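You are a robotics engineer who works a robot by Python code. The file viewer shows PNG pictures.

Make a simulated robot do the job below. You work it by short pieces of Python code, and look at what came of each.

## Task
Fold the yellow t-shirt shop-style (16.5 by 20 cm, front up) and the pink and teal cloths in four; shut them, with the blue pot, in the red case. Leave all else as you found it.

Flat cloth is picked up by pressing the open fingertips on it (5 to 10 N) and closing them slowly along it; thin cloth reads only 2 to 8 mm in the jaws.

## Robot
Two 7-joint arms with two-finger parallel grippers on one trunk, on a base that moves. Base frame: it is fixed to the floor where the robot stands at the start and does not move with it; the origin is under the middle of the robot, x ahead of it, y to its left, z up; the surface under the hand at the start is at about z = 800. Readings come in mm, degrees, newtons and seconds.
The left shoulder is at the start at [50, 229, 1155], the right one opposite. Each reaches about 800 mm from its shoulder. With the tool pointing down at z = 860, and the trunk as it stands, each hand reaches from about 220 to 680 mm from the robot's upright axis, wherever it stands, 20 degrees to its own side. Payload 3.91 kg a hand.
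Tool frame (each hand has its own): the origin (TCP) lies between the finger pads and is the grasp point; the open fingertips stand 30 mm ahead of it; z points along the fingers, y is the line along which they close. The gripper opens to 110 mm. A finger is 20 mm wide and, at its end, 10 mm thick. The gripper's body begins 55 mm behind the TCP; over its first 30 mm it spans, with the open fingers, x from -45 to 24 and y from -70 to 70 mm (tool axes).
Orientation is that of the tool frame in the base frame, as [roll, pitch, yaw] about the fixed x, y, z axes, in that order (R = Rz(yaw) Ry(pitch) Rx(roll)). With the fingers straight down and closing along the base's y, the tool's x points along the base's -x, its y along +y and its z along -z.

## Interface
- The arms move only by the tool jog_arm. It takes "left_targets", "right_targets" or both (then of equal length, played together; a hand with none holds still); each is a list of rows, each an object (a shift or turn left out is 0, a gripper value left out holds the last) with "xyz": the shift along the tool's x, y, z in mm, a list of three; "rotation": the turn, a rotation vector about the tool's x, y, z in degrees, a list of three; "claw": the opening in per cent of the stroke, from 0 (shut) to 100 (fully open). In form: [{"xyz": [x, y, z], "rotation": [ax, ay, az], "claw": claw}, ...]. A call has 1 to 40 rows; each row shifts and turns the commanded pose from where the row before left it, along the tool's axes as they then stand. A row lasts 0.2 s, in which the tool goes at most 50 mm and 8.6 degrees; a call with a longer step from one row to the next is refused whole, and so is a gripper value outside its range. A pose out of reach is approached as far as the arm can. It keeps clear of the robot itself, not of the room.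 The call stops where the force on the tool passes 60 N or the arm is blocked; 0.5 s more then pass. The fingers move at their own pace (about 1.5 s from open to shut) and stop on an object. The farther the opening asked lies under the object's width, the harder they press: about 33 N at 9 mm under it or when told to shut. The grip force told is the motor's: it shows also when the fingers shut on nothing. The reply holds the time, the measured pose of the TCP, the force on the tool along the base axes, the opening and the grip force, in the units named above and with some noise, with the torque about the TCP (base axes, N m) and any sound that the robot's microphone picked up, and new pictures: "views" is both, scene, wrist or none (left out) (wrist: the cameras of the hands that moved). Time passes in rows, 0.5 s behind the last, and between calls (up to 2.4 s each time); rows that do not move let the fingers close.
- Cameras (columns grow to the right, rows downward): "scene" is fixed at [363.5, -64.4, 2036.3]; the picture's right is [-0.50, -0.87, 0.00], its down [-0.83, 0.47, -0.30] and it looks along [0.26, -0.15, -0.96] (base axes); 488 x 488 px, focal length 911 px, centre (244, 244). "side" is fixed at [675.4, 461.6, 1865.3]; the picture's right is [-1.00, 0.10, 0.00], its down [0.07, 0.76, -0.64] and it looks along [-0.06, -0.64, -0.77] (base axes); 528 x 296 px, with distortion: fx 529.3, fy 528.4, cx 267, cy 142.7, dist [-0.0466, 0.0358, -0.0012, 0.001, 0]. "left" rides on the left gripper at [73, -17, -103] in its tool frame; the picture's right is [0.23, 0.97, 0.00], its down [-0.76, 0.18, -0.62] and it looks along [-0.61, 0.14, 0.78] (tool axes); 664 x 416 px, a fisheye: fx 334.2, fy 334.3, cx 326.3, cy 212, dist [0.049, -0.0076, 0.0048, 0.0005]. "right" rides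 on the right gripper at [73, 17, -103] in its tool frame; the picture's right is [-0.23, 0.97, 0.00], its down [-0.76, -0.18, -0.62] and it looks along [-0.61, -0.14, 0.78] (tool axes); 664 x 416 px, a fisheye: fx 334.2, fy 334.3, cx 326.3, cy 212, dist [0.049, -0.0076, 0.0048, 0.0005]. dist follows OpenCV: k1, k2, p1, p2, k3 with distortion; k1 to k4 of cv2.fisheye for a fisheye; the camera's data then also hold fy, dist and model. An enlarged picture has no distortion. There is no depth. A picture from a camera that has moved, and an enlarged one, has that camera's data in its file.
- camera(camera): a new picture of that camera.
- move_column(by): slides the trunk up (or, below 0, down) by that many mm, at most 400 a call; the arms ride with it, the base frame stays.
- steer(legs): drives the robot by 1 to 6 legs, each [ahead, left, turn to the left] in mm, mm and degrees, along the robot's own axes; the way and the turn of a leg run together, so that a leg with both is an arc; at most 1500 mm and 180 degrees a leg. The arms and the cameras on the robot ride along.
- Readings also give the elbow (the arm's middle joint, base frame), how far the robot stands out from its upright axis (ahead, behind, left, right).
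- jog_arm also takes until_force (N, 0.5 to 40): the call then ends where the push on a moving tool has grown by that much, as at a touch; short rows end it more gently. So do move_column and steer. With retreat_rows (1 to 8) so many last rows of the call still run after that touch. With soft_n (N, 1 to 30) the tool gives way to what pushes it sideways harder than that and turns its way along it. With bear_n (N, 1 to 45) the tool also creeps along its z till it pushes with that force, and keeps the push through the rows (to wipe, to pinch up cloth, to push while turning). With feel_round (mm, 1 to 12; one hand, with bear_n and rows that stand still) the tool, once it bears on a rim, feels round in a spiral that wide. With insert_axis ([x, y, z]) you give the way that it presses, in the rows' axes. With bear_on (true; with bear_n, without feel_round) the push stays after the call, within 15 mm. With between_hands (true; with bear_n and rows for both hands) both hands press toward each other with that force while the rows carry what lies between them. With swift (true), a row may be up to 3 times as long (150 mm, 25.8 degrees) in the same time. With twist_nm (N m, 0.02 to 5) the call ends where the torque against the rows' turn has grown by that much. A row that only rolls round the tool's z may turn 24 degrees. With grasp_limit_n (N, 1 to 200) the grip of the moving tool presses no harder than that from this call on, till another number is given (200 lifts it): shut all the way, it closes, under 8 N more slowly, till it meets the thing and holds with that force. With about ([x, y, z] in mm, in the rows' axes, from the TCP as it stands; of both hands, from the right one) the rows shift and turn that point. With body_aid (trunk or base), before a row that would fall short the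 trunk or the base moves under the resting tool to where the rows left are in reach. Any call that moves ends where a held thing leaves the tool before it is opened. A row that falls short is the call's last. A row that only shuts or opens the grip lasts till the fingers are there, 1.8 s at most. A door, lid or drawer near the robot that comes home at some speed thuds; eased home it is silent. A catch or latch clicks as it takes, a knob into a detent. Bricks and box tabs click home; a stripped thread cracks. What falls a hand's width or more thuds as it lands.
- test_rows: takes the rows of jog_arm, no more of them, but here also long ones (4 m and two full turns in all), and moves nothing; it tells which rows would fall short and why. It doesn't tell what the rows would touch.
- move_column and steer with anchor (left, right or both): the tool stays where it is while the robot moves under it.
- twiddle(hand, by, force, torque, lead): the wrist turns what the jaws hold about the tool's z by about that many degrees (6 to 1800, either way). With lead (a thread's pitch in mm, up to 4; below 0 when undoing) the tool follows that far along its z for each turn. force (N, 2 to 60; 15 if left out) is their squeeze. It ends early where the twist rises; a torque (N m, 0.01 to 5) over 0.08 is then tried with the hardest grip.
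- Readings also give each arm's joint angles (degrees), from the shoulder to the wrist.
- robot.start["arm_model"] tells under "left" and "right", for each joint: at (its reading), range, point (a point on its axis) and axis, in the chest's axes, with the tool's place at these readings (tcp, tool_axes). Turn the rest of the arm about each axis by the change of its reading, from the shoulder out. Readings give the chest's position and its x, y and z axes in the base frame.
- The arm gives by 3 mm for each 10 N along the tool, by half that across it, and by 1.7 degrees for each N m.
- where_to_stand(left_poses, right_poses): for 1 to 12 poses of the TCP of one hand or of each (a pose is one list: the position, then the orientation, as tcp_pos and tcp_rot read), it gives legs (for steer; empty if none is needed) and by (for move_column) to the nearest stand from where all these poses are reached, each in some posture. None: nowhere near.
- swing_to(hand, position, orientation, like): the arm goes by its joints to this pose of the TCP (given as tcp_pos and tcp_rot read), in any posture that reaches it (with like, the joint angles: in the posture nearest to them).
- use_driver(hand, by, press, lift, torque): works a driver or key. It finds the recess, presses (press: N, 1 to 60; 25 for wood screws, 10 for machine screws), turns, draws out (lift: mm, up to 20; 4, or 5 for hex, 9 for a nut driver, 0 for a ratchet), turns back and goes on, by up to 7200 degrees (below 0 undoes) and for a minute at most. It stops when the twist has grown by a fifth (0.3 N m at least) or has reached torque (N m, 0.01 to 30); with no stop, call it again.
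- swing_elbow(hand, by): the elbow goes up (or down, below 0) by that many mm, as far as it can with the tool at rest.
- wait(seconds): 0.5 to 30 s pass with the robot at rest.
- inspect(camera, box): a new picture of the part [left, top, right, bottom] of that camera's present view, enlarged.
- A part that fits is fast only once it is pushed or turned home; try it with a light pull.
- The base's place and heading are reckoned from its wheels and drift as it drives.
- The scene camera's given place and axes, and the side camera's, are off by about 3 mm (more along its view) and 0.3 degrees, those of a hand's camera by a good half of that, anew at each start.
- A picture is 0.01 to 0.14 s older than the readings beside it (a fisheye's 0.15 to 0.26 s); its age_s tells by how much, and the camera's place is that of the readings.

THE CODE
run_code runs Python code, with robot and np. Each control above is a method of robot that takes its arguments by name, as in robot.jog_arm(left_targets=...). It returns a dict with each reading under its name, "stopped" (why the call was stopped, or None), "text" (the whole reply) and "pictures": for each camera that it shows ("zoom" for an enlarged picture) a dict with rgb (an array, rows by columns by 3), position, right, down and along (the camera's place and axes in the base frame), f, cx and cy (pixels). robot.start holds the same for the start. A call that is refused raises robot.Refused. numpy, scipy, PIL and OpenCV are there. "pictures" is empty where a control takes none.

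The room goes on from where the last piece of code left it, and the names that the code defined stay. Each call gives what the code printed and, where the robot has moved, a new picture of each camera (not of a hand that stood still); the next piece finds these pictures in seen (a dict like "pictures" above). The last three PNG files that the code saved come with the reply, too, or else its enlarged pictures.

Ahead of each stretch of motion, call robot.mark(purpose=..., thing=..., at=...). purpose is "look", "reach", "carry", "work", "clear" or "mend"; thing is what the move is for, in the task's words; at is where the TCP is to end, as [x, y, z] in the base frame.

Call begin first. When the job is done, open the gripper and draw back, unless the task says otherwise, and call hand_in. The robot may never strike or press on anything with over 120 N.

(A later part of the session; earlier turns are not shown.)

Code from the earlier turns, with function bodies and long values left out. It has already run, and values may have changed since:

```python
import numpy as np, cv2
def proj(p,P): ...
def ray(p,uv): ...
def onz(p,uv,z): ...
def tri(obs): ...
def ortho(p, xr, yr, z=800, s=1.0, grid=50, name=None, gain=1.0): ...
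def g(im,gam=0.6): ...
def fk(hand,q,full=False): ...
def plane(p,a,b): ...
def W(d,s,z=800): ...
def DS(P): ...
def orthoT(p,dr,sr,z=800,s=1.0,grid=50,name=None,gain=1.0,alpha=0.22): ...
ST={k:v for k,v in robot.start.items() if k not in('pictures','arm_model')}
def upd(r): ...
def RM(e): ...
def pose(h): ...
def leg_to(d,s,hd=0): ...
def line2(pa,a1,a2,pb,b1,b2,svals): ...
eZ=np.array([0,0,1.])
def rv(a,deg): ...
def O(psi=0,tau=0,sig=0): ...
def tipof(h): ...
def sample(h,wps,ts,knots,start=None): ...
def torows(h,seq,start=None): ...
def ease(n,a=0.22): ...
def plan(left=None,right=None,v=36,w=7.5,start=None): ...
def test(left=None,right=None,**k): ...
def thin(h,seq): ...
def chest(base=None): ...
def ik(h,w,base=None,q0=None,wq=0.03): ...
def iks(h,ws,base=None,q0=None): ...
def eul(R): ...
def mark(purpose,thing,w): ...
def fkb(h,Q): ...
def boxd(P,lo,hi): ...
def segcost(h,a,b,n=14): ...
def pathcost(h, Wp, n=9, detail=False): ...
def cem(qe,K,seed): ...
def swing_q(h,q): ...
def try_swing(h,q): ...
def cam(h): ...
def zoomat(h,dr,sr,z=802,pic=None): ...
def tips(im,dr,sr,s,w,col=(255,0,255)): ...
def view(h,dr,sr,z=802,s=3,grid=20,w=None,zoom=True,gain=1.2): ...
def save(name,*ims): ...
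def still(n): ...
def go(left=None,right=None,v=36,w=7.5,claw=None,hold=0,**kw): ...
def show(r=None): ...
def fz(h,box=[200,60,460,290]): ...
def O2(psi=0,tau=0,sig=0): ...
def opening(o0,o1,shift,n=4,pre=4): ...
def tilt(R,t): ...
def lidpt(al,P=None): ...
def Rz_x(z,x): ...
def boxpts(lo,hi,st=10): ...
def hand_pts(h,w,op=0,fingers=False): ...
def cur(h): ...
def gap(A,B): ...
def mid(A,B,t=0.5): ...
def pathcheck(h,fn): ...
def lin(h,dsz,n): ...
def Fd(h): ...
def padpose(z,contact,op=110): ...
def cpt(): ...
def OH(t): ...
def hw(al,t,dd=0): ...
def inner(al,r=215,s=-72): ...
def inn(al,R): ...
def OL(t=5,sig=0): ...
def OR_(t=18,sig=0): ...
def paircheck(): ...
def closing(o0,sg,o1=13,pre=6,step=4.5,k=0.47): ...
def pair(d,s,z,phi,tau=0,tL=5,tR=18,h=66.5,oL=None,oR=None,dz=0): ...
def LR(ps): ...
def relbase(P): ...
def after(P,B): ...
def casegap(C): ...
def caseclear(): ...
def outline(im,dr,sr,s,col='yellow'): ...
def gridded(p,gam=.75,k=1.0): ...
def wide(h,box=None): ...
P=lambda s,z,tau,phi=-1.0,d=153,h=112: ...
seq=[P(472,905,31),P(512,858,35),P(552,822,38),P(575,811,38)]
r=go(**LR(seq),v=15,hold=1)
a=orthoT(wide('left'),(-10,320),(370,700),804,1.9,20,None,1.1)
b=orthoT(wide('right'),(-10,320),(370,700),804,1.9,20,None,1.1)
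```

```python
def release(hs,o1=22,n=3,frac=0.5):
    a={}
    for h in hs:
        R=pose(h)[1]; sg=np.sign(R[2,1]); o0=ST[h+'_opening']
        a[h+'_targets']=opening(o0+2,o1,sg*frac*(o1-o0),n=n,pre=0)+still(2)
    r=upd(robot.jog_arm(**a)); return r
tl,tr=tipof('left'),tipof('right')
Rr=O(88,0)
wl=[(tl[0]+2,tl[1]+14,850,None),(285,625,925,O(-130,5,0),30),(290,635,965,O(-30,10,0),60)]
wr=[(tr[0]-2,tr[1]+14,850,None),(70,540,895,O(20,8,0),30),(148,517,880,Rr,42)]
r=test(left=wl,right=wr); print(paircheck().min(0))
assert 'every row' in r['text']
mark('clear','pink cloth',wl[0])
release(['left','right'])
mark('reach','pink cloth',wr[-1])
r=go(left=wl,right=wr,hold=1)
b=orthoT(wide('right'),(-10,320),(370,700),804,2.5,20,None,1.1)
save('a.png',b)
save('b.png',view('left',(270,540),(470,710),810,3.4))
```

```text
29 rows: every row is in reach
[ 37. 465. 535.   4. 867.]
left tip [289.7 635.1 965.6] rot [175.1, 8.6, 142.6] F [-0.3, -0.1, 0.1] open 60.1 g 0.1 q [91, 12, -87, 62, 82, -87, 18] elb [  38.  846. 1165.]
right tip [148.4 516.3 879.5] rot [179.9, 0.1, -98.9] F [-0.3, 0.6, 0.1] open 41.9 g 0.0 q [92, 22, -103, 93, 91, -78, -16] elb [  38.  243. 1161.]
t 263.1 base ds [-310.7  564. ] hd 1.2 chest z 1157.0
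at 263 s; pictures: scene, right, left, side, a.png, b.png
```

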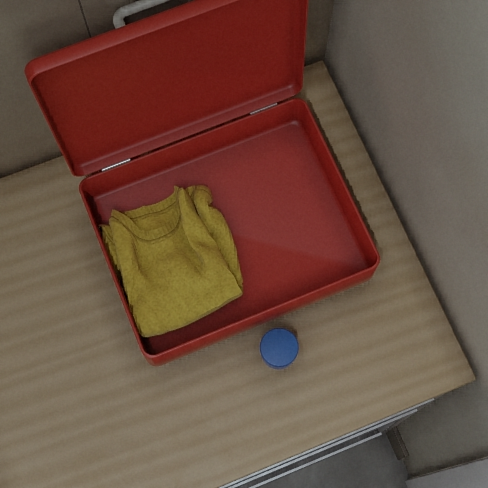

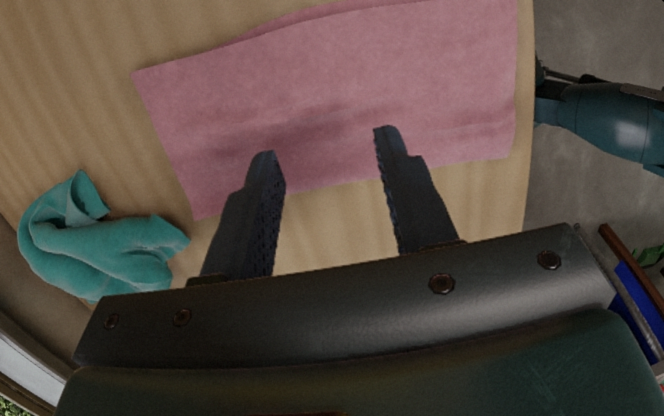

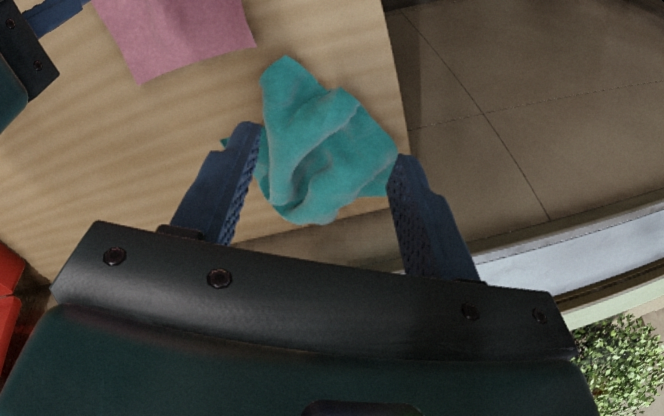

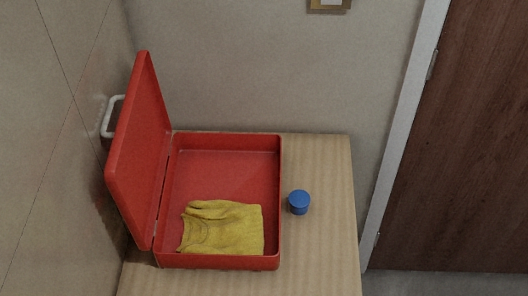

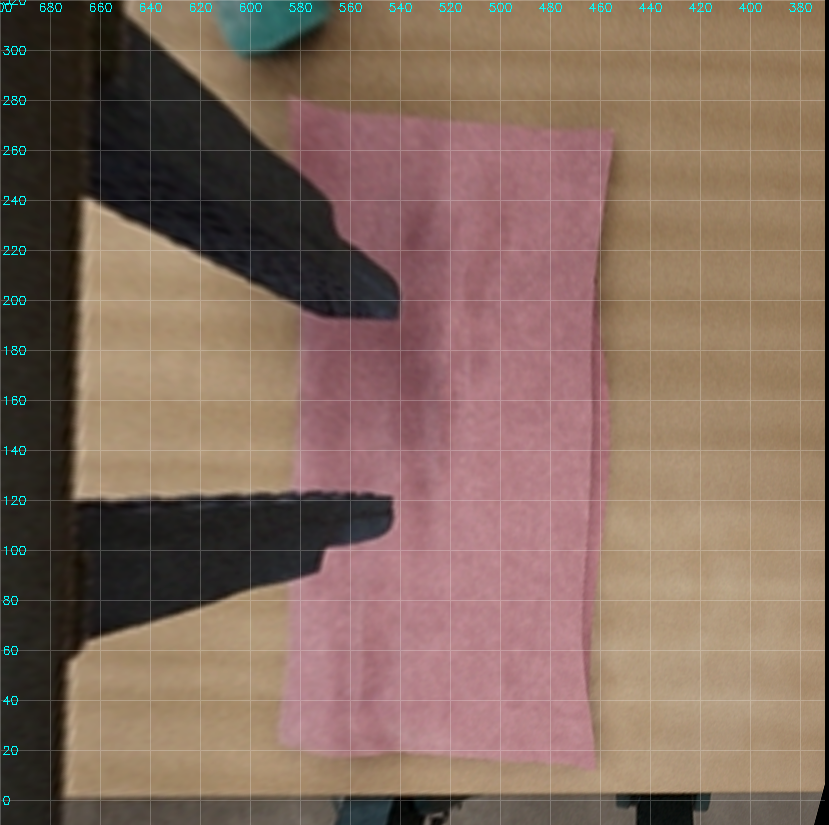

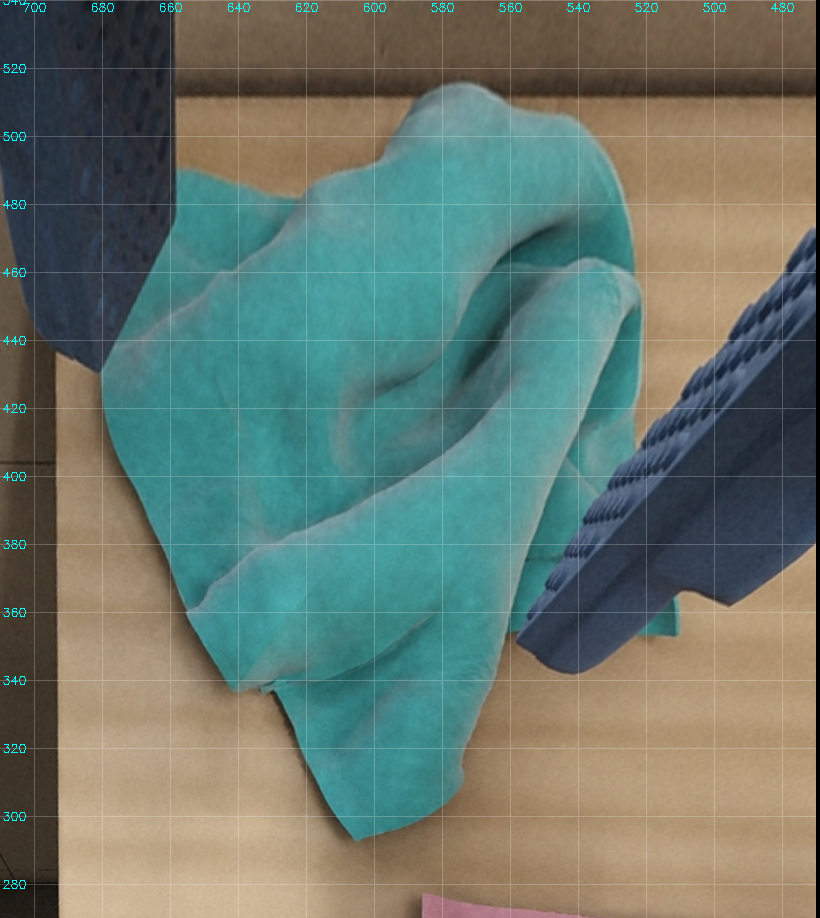

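```python
w=(145,520,810,Rr,42)
r=go(right=[w],v=20)
mark('work','pink cloth',(145,520,803,Rr))
rows=closing(42,0,o1=16)
r=upd(robot.jog_arm(right_targets=rows,bear_n=9)); show(r)
save('a.png',fz('right',[150,0,500,260]))
```

```text
left tip [289.6 634.9 965.4] rot [175.1, 8.6, 142.5] F [-0.1, -0.2, 0.3] open 60.1 g 0.1 q [91, 12, -87, 62, 82, -86, 18] elb [  38.  846. 1166.]
right tip [145.2 520.4 810.1] rot [179.9, 0.2, -98.9] F [-0.4, 0.2, 0.1] open 41.9 g 0.0 q [85, 20, -107, 90, 85, -71, -16] elb [  40.  256. 1127.]
t 264.7 base ds [-310.7  564. ] hd 1.2 chest z 1158.7
left tip [289.2 634.9 966.2] rot [175.0, 8.6, 142.5] F [-0.1, -0.2, 0.2] open 60.1 g 0.2 q [91, 12, -87, 62, 82, -86, 18] elb [  38.  846. 1166.]
right tip [145.2 521.3 802. ] rot [-179.7, 0.2, -99.0] F [-0.9, 0.6, 11.3] open 2.0 g 26.6 q [84, 20, -107, 89, 84, -71, -16] elb [  40.  257. 1121.]
t 268.6 base ds [-310.7  564. ] hd 1.2 chest z 1158.8
at 269 s; pictures: scene, right, side, a.png
```

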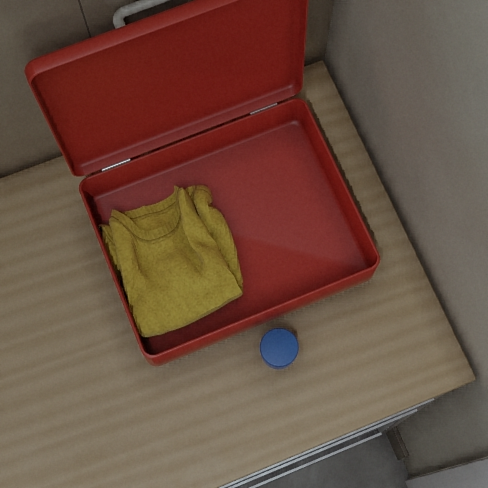

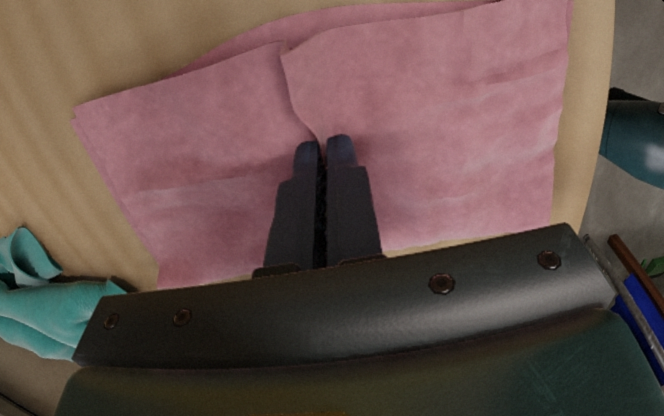

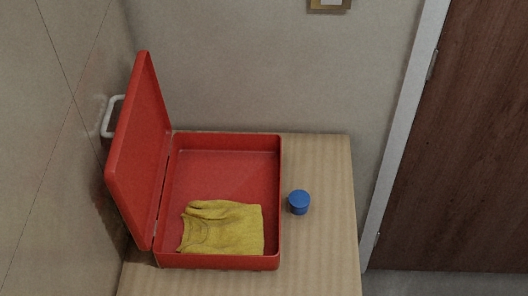

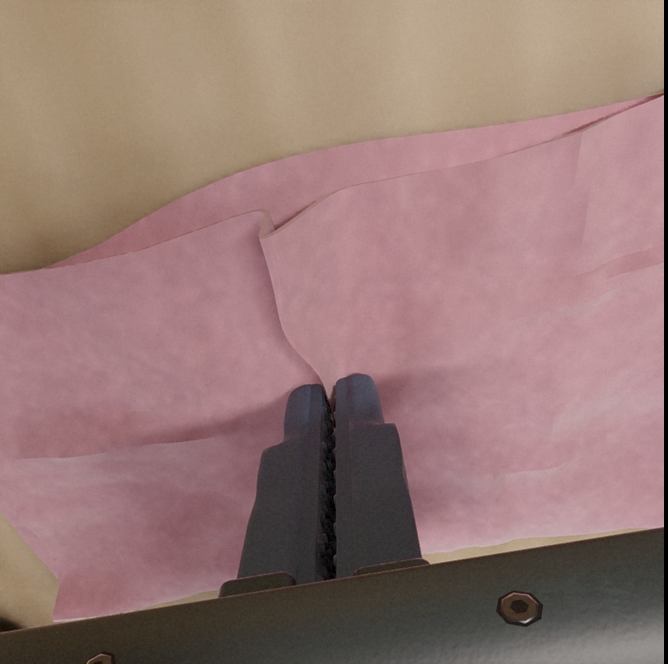

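```python
b=orthoT(wide('right'),(-10,320),(400,640),803,2.5,20,None,1.1)
a=orthoT(wide('left',[0,0,330,200]),(-10,320),(400,640),803,2.5,20,None,1.1)
save('a.png',b,a)
save('b.png',g(wide('left',[0,0,260,120])['rgb'],.8))
```

```text
at 269 s; pictures: a.png, b.png
```

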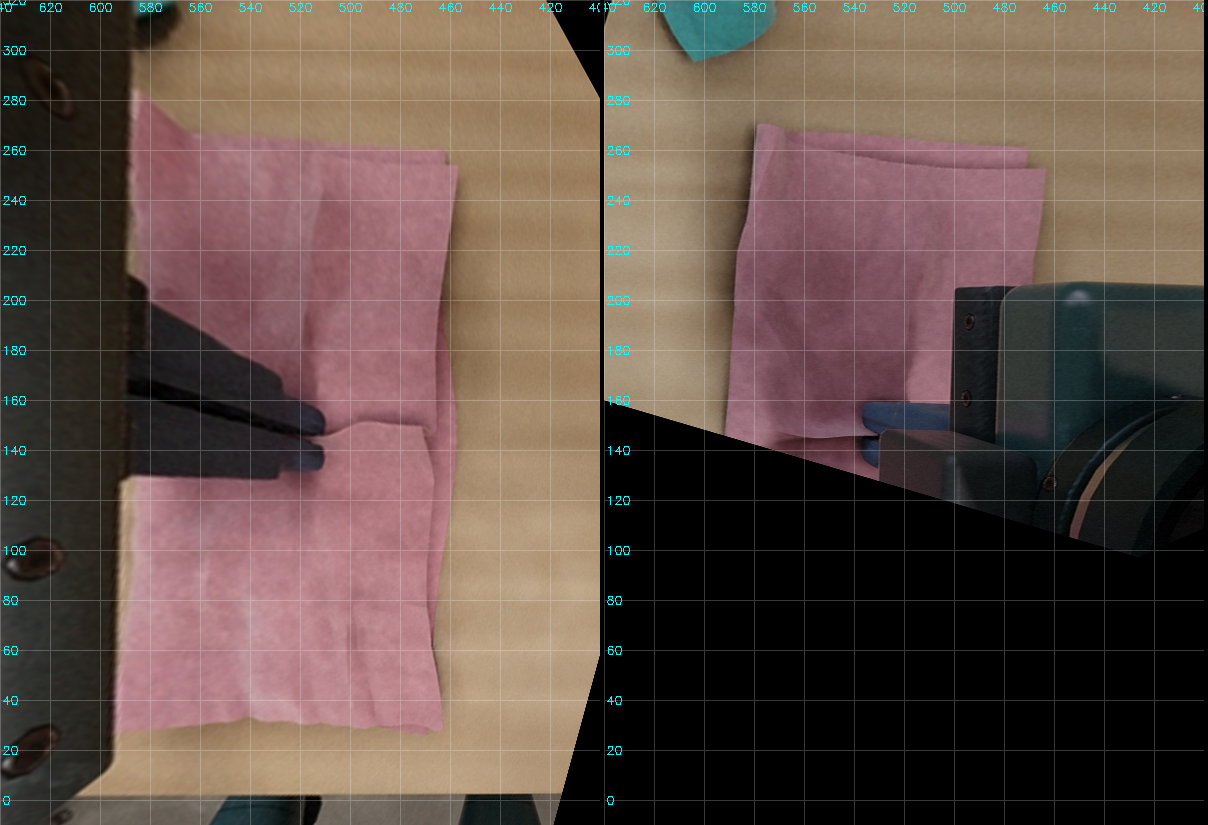

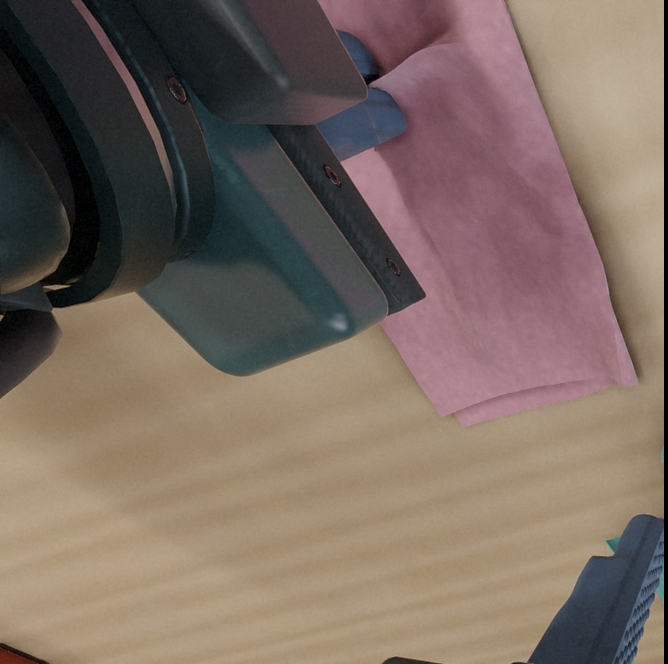

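```python
mark('mend','pink cloth',(145,520,803,Rr))
rows=[{'xyz':[0,0,0],'claw':float(x/1.1)} for x in (12,20,28,35)]+still(2)
r=upd(robot.jog_arm(right_targets=rows,bear_n=4)); show(r)
r=go(right=[(145,517,815,Rr,60)],v=8,hold=2)
b=orthoT(wide('right'),(-10,320),(400,640),803,2.5,20,None,1.1)
a=orthoT(wide('left',[0,0,330,200]),(-10,320),(400,640),803,2.5,20,None,1.1)
save('a.png',b,a)
```

```text
left tip [289.5 634.7 965.9] rot [175.1, 8.6, 142.5] F [-0.2, -0.1, 0.2] open 60.1 g 0.1 q [91, 12, -87, 62, 82, -86, 18] elb [  38.  846. 1166.]
right tip [145.9 520.8 802.2] rot [-180.0, 0.0, -99.0] F [-0.2, -0.3, 4.3] open 34.6 g 0.1 q [84, 20, -107, 89, 84, -71, -16] elb [  40.  258. 1121.]
t 270.8 base ds [-310.7  564. ] hd 1.2 chest z 1158.8
left tip [289.7 634.7 965.8] rot [175.1, 8.6, 142.5] F [-0.2, -0.1, 0.2] open 60.1 g 0.1 q [91, 12, -87, 62, 82, -86, 18] elb [  38.  846. 1166.]
right tip [144.  516.7 813.9] rot [-180.0, 0.0, -99.0] F [-0.3, 0.3, 0.3] open 59.7 g 0.0 q [85, 21, -106, 91, 85, -72, -16] elb [  39.  251. 1127.]
t 271.9 base ds [-310.7  564. ] hd 1.2 chest z 1158.7
at 272 s; pictures: scene, right, side, a.png
```

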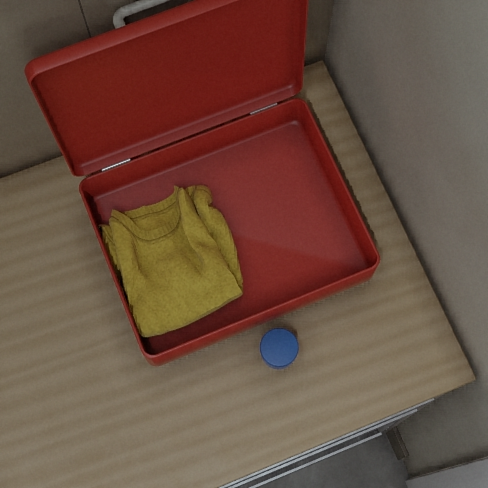

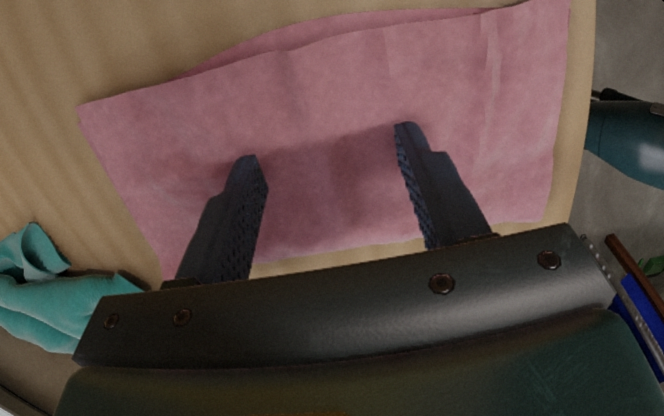

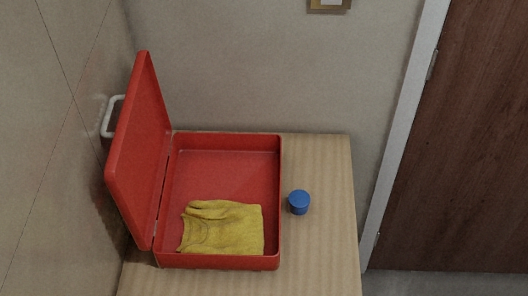

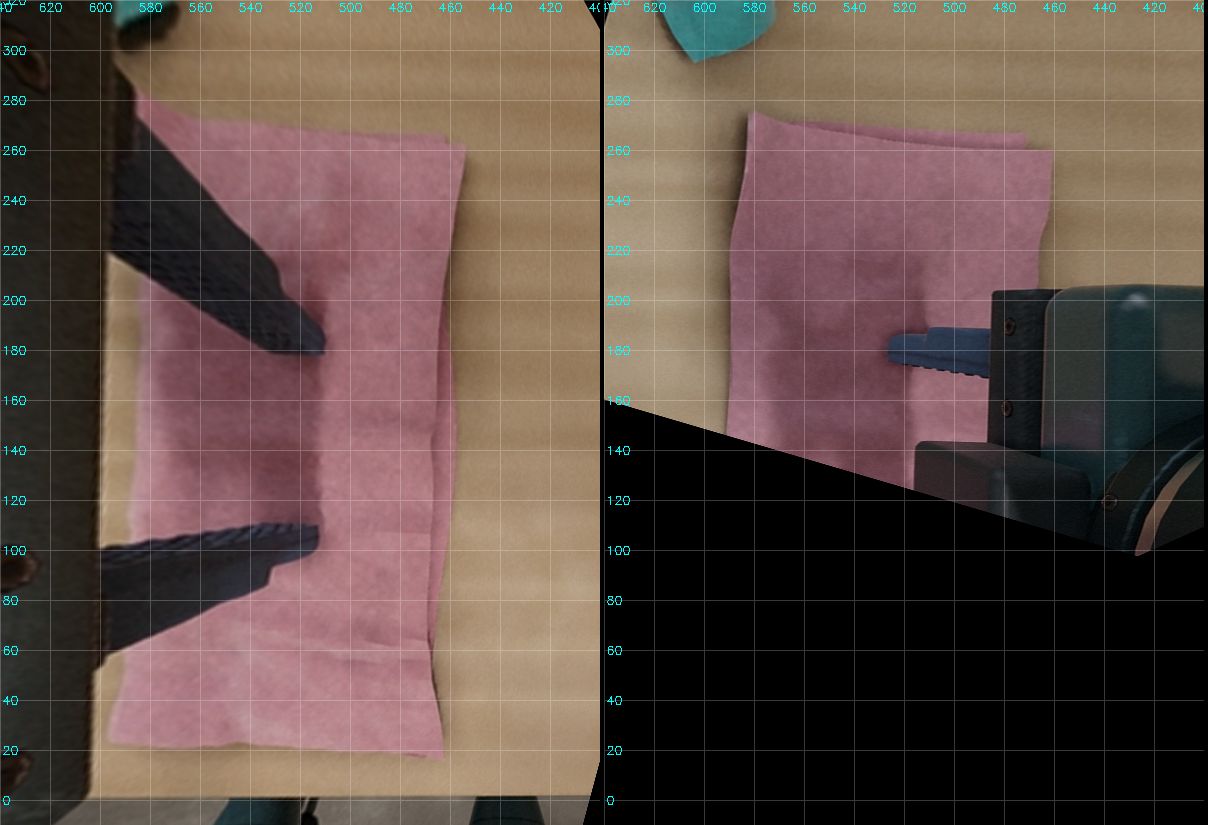

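```python
mark('work','pink cloth',(144,517,803,Rr))
rows=lin('right',(0,0,-7),2)+closing(60,0,o1=18,pre=5,step=4.2)
r=upd(robot.jog_arm(right_targets=rows,bear_n=8)); show(r)
save('a.png',fz('right',[150,0,500,260]),g(wide('left',[0,0,260,120])['rgb'],.8))
```

```text
left tip [289.3 634.8 966.1] rot [175.0, 8.6, 142.5] F [-0.1, 0.0, 0.3] open 60.1 g 0.0 q [91, 12, -87, 62, 82, -86, 18] elb [  38.  846. 1166.]
right tip [143.9 517.3 802.1] rot [-179.8, 0.2, -99.1] F [-0.7, 0.5, 8.3] open 3.3 g 13.1 q [83, 21, -106, 90, 84, -71, -16] elb [  37.  252. 1119.]
t 282.7 base ds [-310.7  564. ] hd 1.2 chest z 1159.0
at 283 s; pictures: scene, right, side, a.png
```

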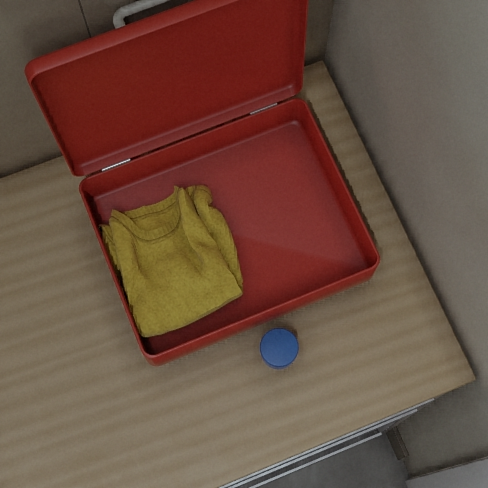

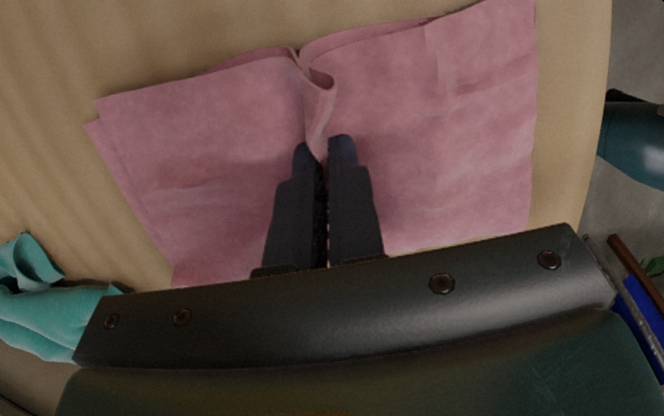

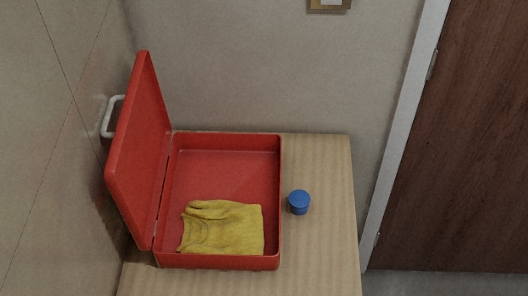

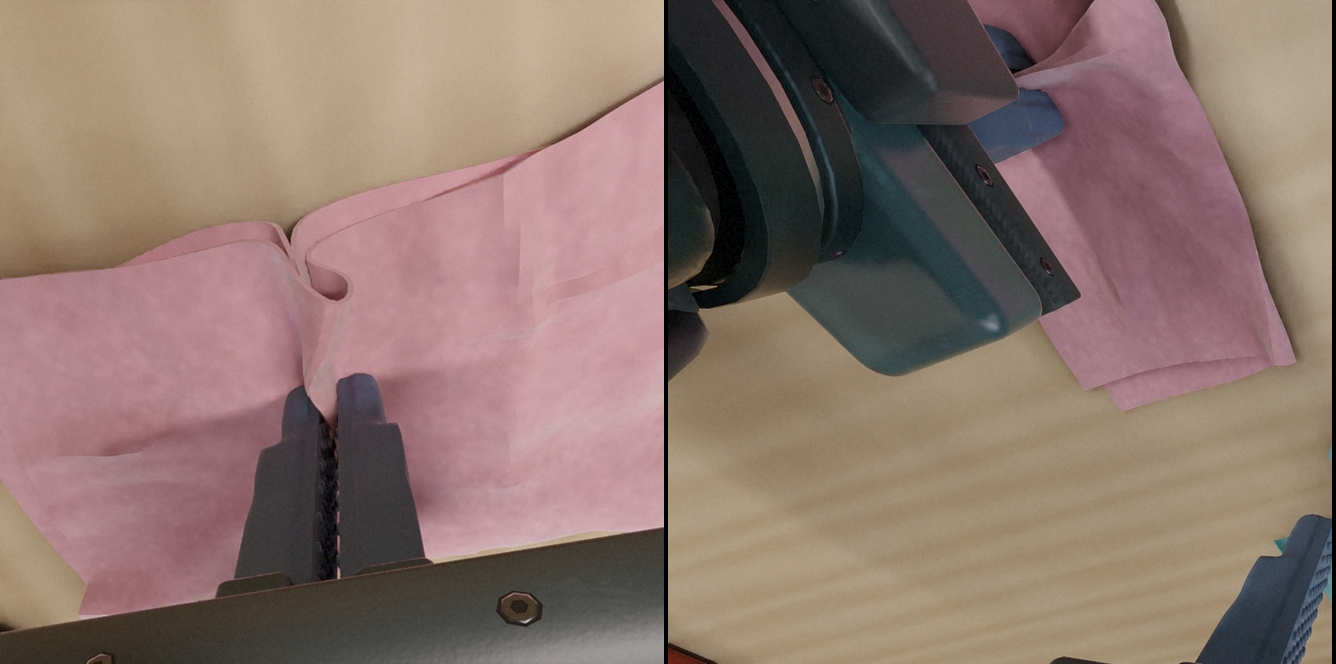

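```python
ws=[(144,517,850,None),(150,505,935,O(88,5))]
r=go(right=ws,v=20,hold=2)
save('a.png',fz('right',[150,0,500,260]),g(wide('left',[0,0,260,160])['rgb'],.8))
```

```text
left tip [289.7 634.7 965.7] rot [175.1, 8.6, 142.5] F [-0.3, 0.0, 0.3] open 60.1 g 0.1 q [91, 12, -87, 62, 82, -86, 18] elb [  38.  846. 1166.]
right tip [149.7 505.  931.9] rot [-175.3, 0.1, -99.2] F [-0.2, 0.2, 0.0] open 3.3 g 13.5 q [96, 26, -99, 100, 90, -82, -13] elb [  30.  224. 1187.]
t 285.0 base ds [-310.7  564. ] hd 1.2 chest z 1158.7
at 285 s; pictures: scene, right, side, a.png
```

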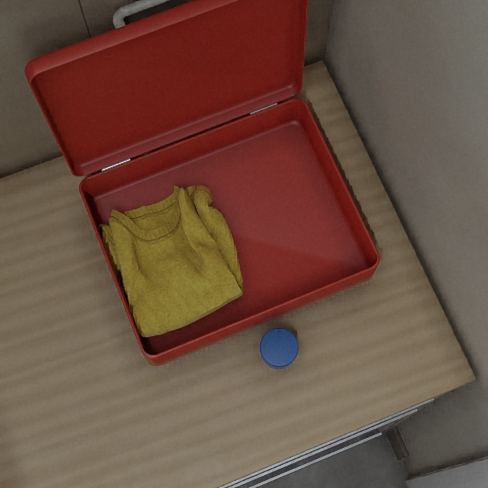

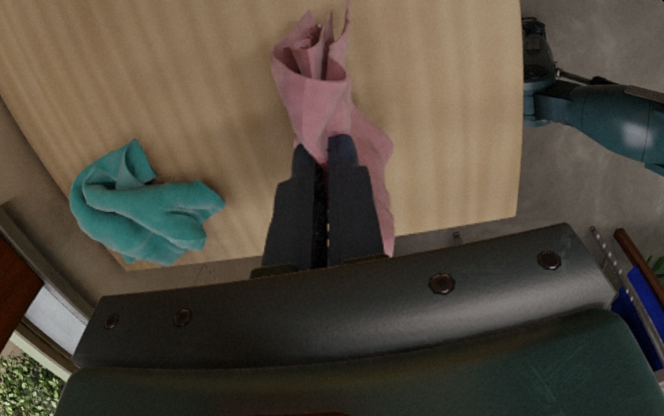

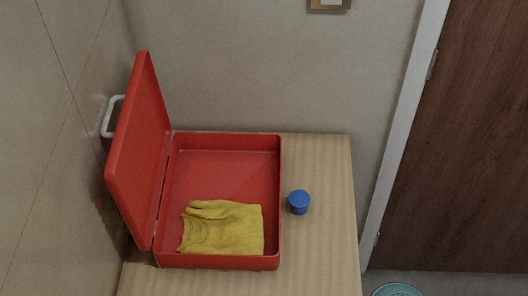

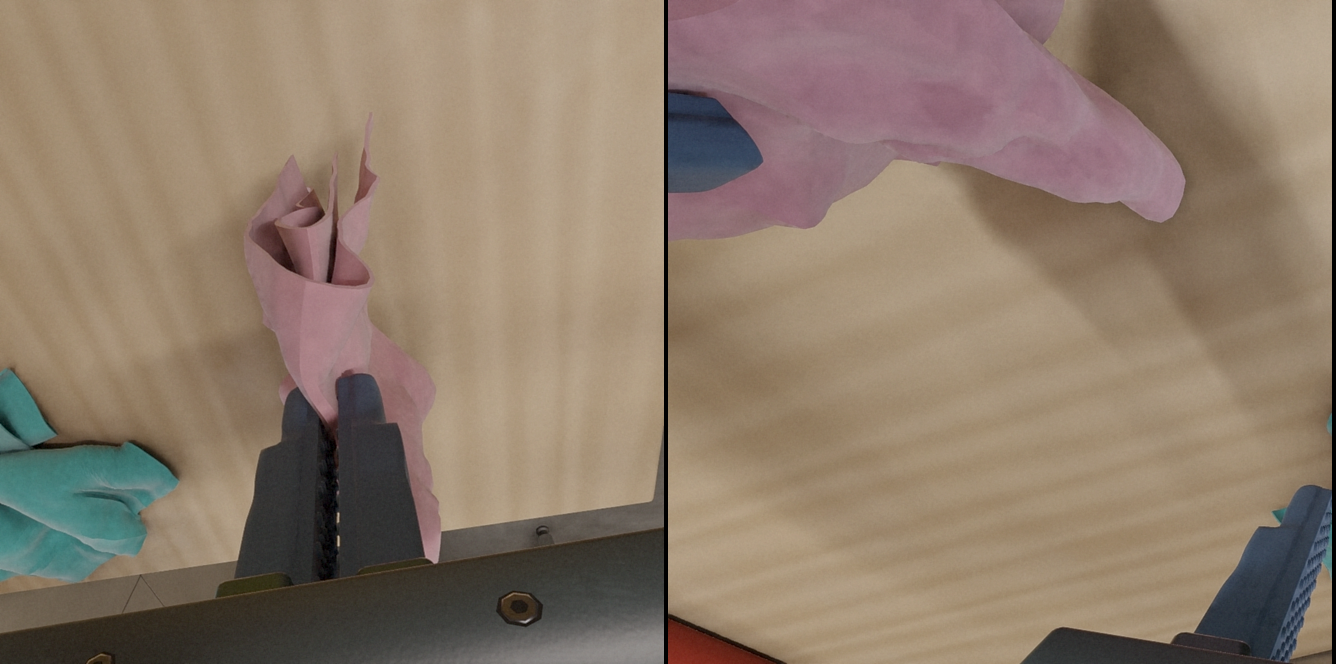

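```python
save('a.png',g(wide('left',[0,0,200,120])['rgb'],.8),g(wide('left',[0,0,400,60])['rgb'],.8))
save('b.png',g(wide('right',[240,0,420,130])['rgb'],.8))
```

```text
at 288 s; pictures: a.png, b.png
```

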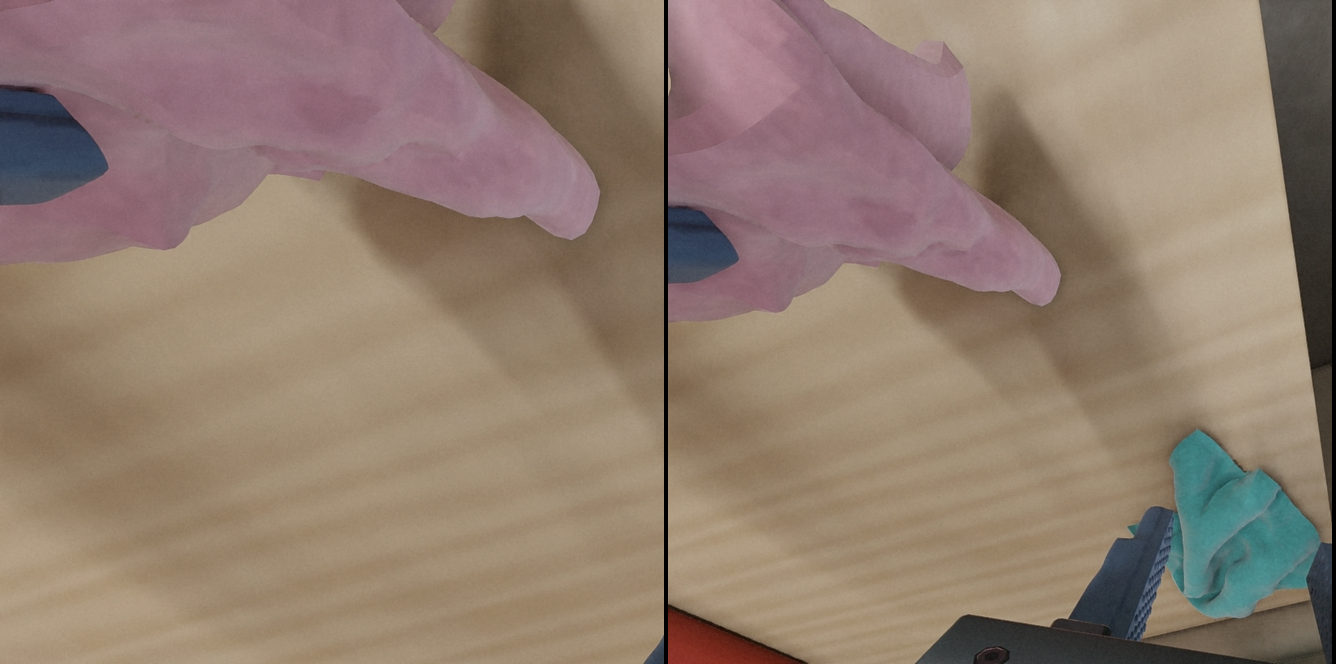

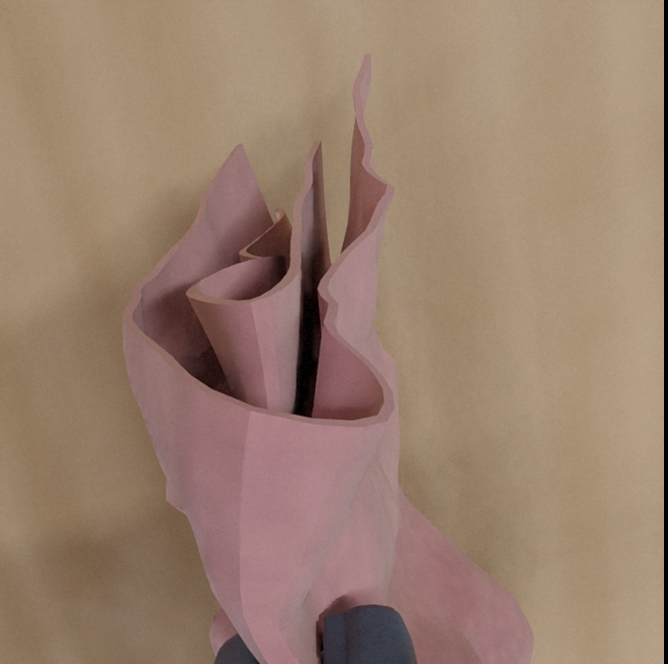

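```python
def before(wp,B):
    x,y,h=ST['robot x, y, heading']; b=DS([x,y])[:2]; hd=h+7
    a=np.radians(hd-B[2]); v=np.array(wp[:2])-np.array(B[:2])
    p=b+np.array([np.cos(a)*v[0]-np.sin(a)*v[1],np.sin(a)*v[0]+np.cos(a)*v[1]])
    return (p[0],p[1],wp[2],rv(eZ,hd-B[2])@wp[3])+tuple(wp[4:])
B=(-311,128,-5)
wb=before((345,-285,1020,O(90,28)),B); print(np.round(wb[:3]))
seqB=[(398,-290,935,O(90,40)),(370,-290,880,O(90,38)),(305,-290,815,O(90,30))]
ws=[(200,430,1000,O(90,14)),wb]
r=test(right=ws+[before(x,B) for x in seqB])
r=test(right=ws)
iks('right',[(345,-285,1020,O(90,28))]+seqB,base=B,q0=np.array([90,25,-93,55,80,-55,-50]))
for x in seqB: print(np.round(casegap(hand_pts('right',x,20,True))))
```

```text
[ 386.  224. 1020.]
23 rows: every row is in reach
14 rows: every row is in reach
right [ 345 -285 1020] err 0.0 [96, 42, -91, 57, 87, -68, -79] elb [ -56. -317. 1185.]
right [ 398 -290  935] err 0.0 [85, 38, -91, 49, 84, -44, -81] elb [ -42. -302. 1134.]
right [ 370 -290  880] err 0.0 [81, 42, -94, 56, 81, -40, -76] elb [ -58. -317. 1118.]
right [ 305 -290  815] err 0.0 [78, 48, -99, 66, 79, -41, -70] elb [ -84. -339. 1107.]
[141.  79. 240.  85.  37.]
[ 89.  62. 217.  66.  65.]
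[ 14. 122. 206.  34. 135.]
at 288 s; pictures: scene, side
```

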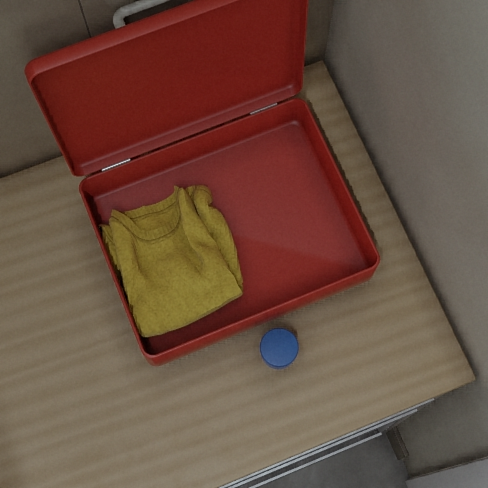

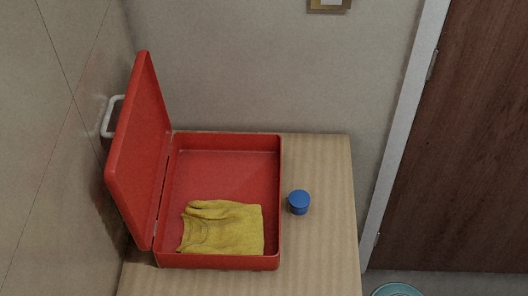

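```python
B=(-311,138,-5)
wb=before((345,-280,1020,O(90,28)),B)
mark('carry','pink cloth',(345,-285,1020,O(90,28)))
r=go(right=[(200,430,1000,O(90,14)),wb],v=34)
r=upd(robot.steer(legs=[leg_to(*B)])); show(r)
save('a.png',g(wide('left')['rgb'],.8),fz('right',[150,0,500,260]))
save('b.png',g(wide('side',[150,130,300,280])['rgb'],.8))
```

```text
left tip [289.6 635.2 965.9] rot [175.1, 8.6, 142.5] F [-0.3, -0.1, 0.2] open 60.1 g 0.0 q [91, 12, -87, 62, 82, -87, 18] elb [  38.  846. 1165.]
right tip [ 387.8  219.8 1020.8] rot [-151.8, -0.2, -90.8] F [-0.1, 0.5, 0.1] open 3.3 g 13.8 q [99, 41, -96, 55, 91, -66, -81] elb [ -11.  153. 1192.]
t 291.0 base ds [-310.7  564. ] hd 1.2 chest z 1156.8
left tip [292.1 142.5 965.4] rot [175.0, 8.6, 136.4] F [-0.3, -0.2, 0.3] open 60.1 g 0.1 q [91, 12, -87, 61, 82, -87, 18] elb [  64.  380. 1165.]
right tip [ 345.1 -280.8 1020.7] rot [-151.8, -0.2, -96.9] F [-0.4, 0.2, 0.0] open 3.3 g 13.7 q [99, 41, -96, 55, 91, -66, -81] elb [ -57. -304. 1192.]
t 295.6 base ds [-315.  138.] hd -4.6 chest z 1156.9
at 296 s; pictures: scene, right, left, side, a.png, b.png
```

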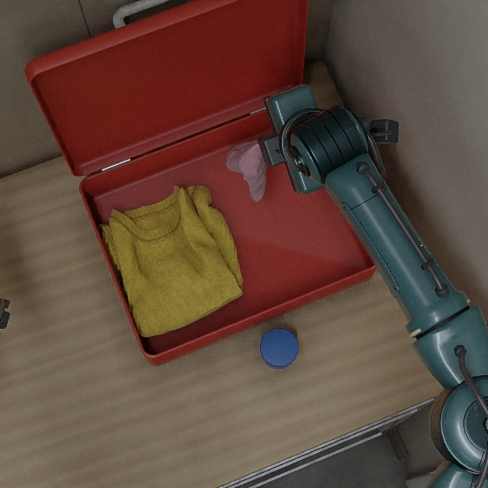

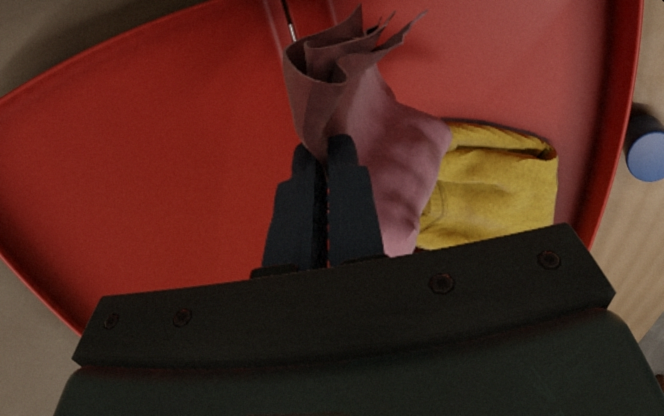

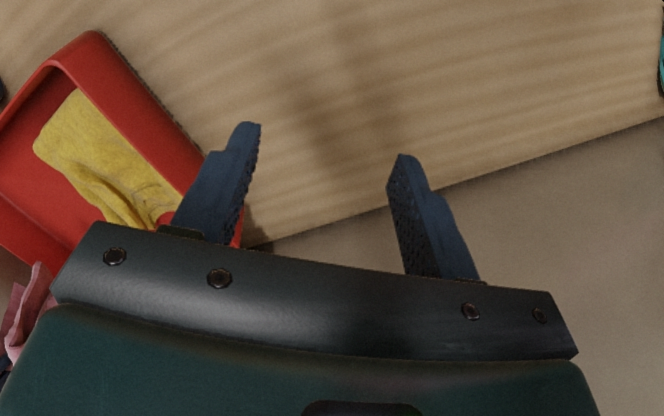

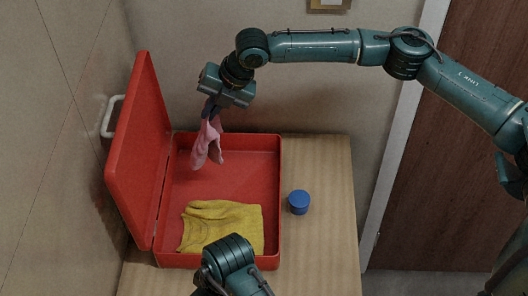

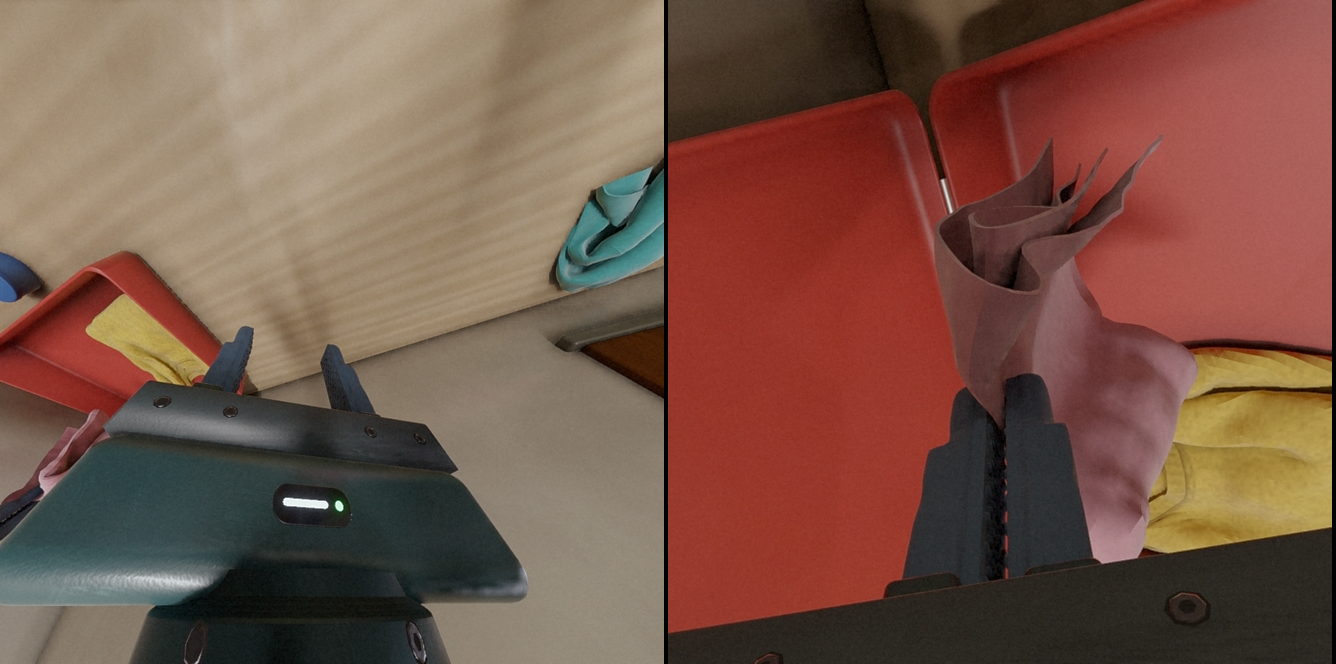

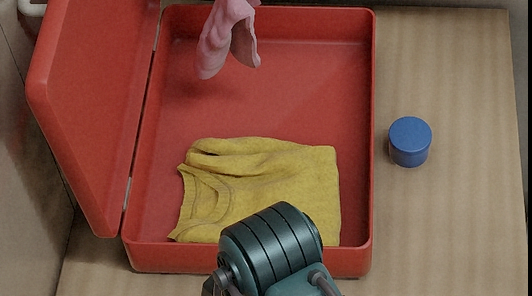

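```python
ps=zoomat('scene',(280,440),(-340,-200),900); pd=zoomat('side',(280,440),(-340,-220),950)
save('a.png',gridded(g(ps['rgb'],.8)) if False else g(ps['rgb'],.8),g(pd['rgb'],.8))
save('b.png',orthoT(wide('right'),(150,480),(-400,-150),872,2.5,20,None,1.4))
```

```text
at 297 s; pictures: a.png, b.png
```

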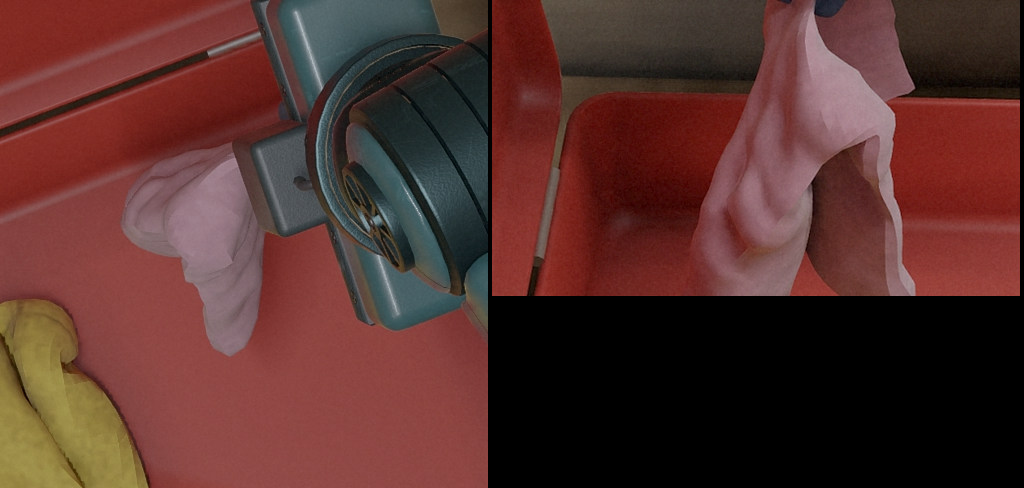

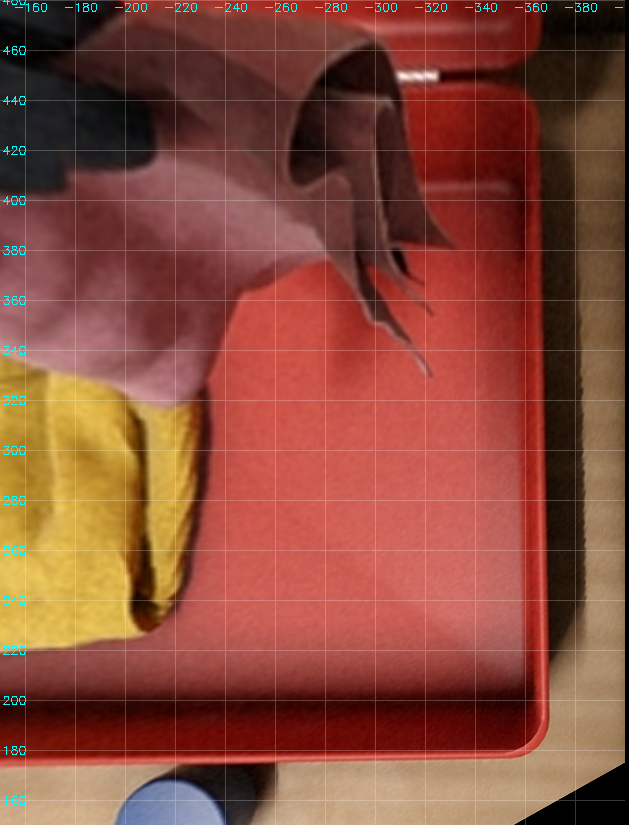

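```python
ws=[(395,-288,985,O(90,37)),(415,-288,938,O(90,42)),(395,-288,915,O(90,39)),(355,-288,900,O(90,34))]
r=test(right=ws); print(caseclear())
assert 'every row' in r['text']
mark('carry','pink cloth',(280,-288,820,O(90,20)))
r=go(right=ws,v=16,hold=1)
save('a.png',view('scene',(160,470),(-390,-130),815,2.5,gain=1.3),fz('right',[200,0,520,260]))
save('b.png',g(zoomat('side',(260,460),(-360,-200),860)['rgb'],.8))
```

```text
7 rows: every row is in reach
[ 95.  66. 225.  74.  27.]
left tip [292.  142.4 965.3] rot [175.1, 8.6, 136.4] F [-0.5, -0.1, 0.3] open 60.1 g 0.0 q [91, 12, -87, 61, 82, -87, 18] elb [  64.  379. 1165.]
right tip [ 355.5 -288.5  900.4] rot [-145.8, 0.1, -97.0] F [-0.4, 0.1, 0.0] open 3.3 g 13.7 q [85, 43, -96, 56, 86, -46, -78] elb [ -63. -312. 1134.]
t 300.2 base ds [-314.9  137.8] hd -4.6 chest z 1156.5
at 300 s; pictures: scene, right, side, a.png, b.png
```

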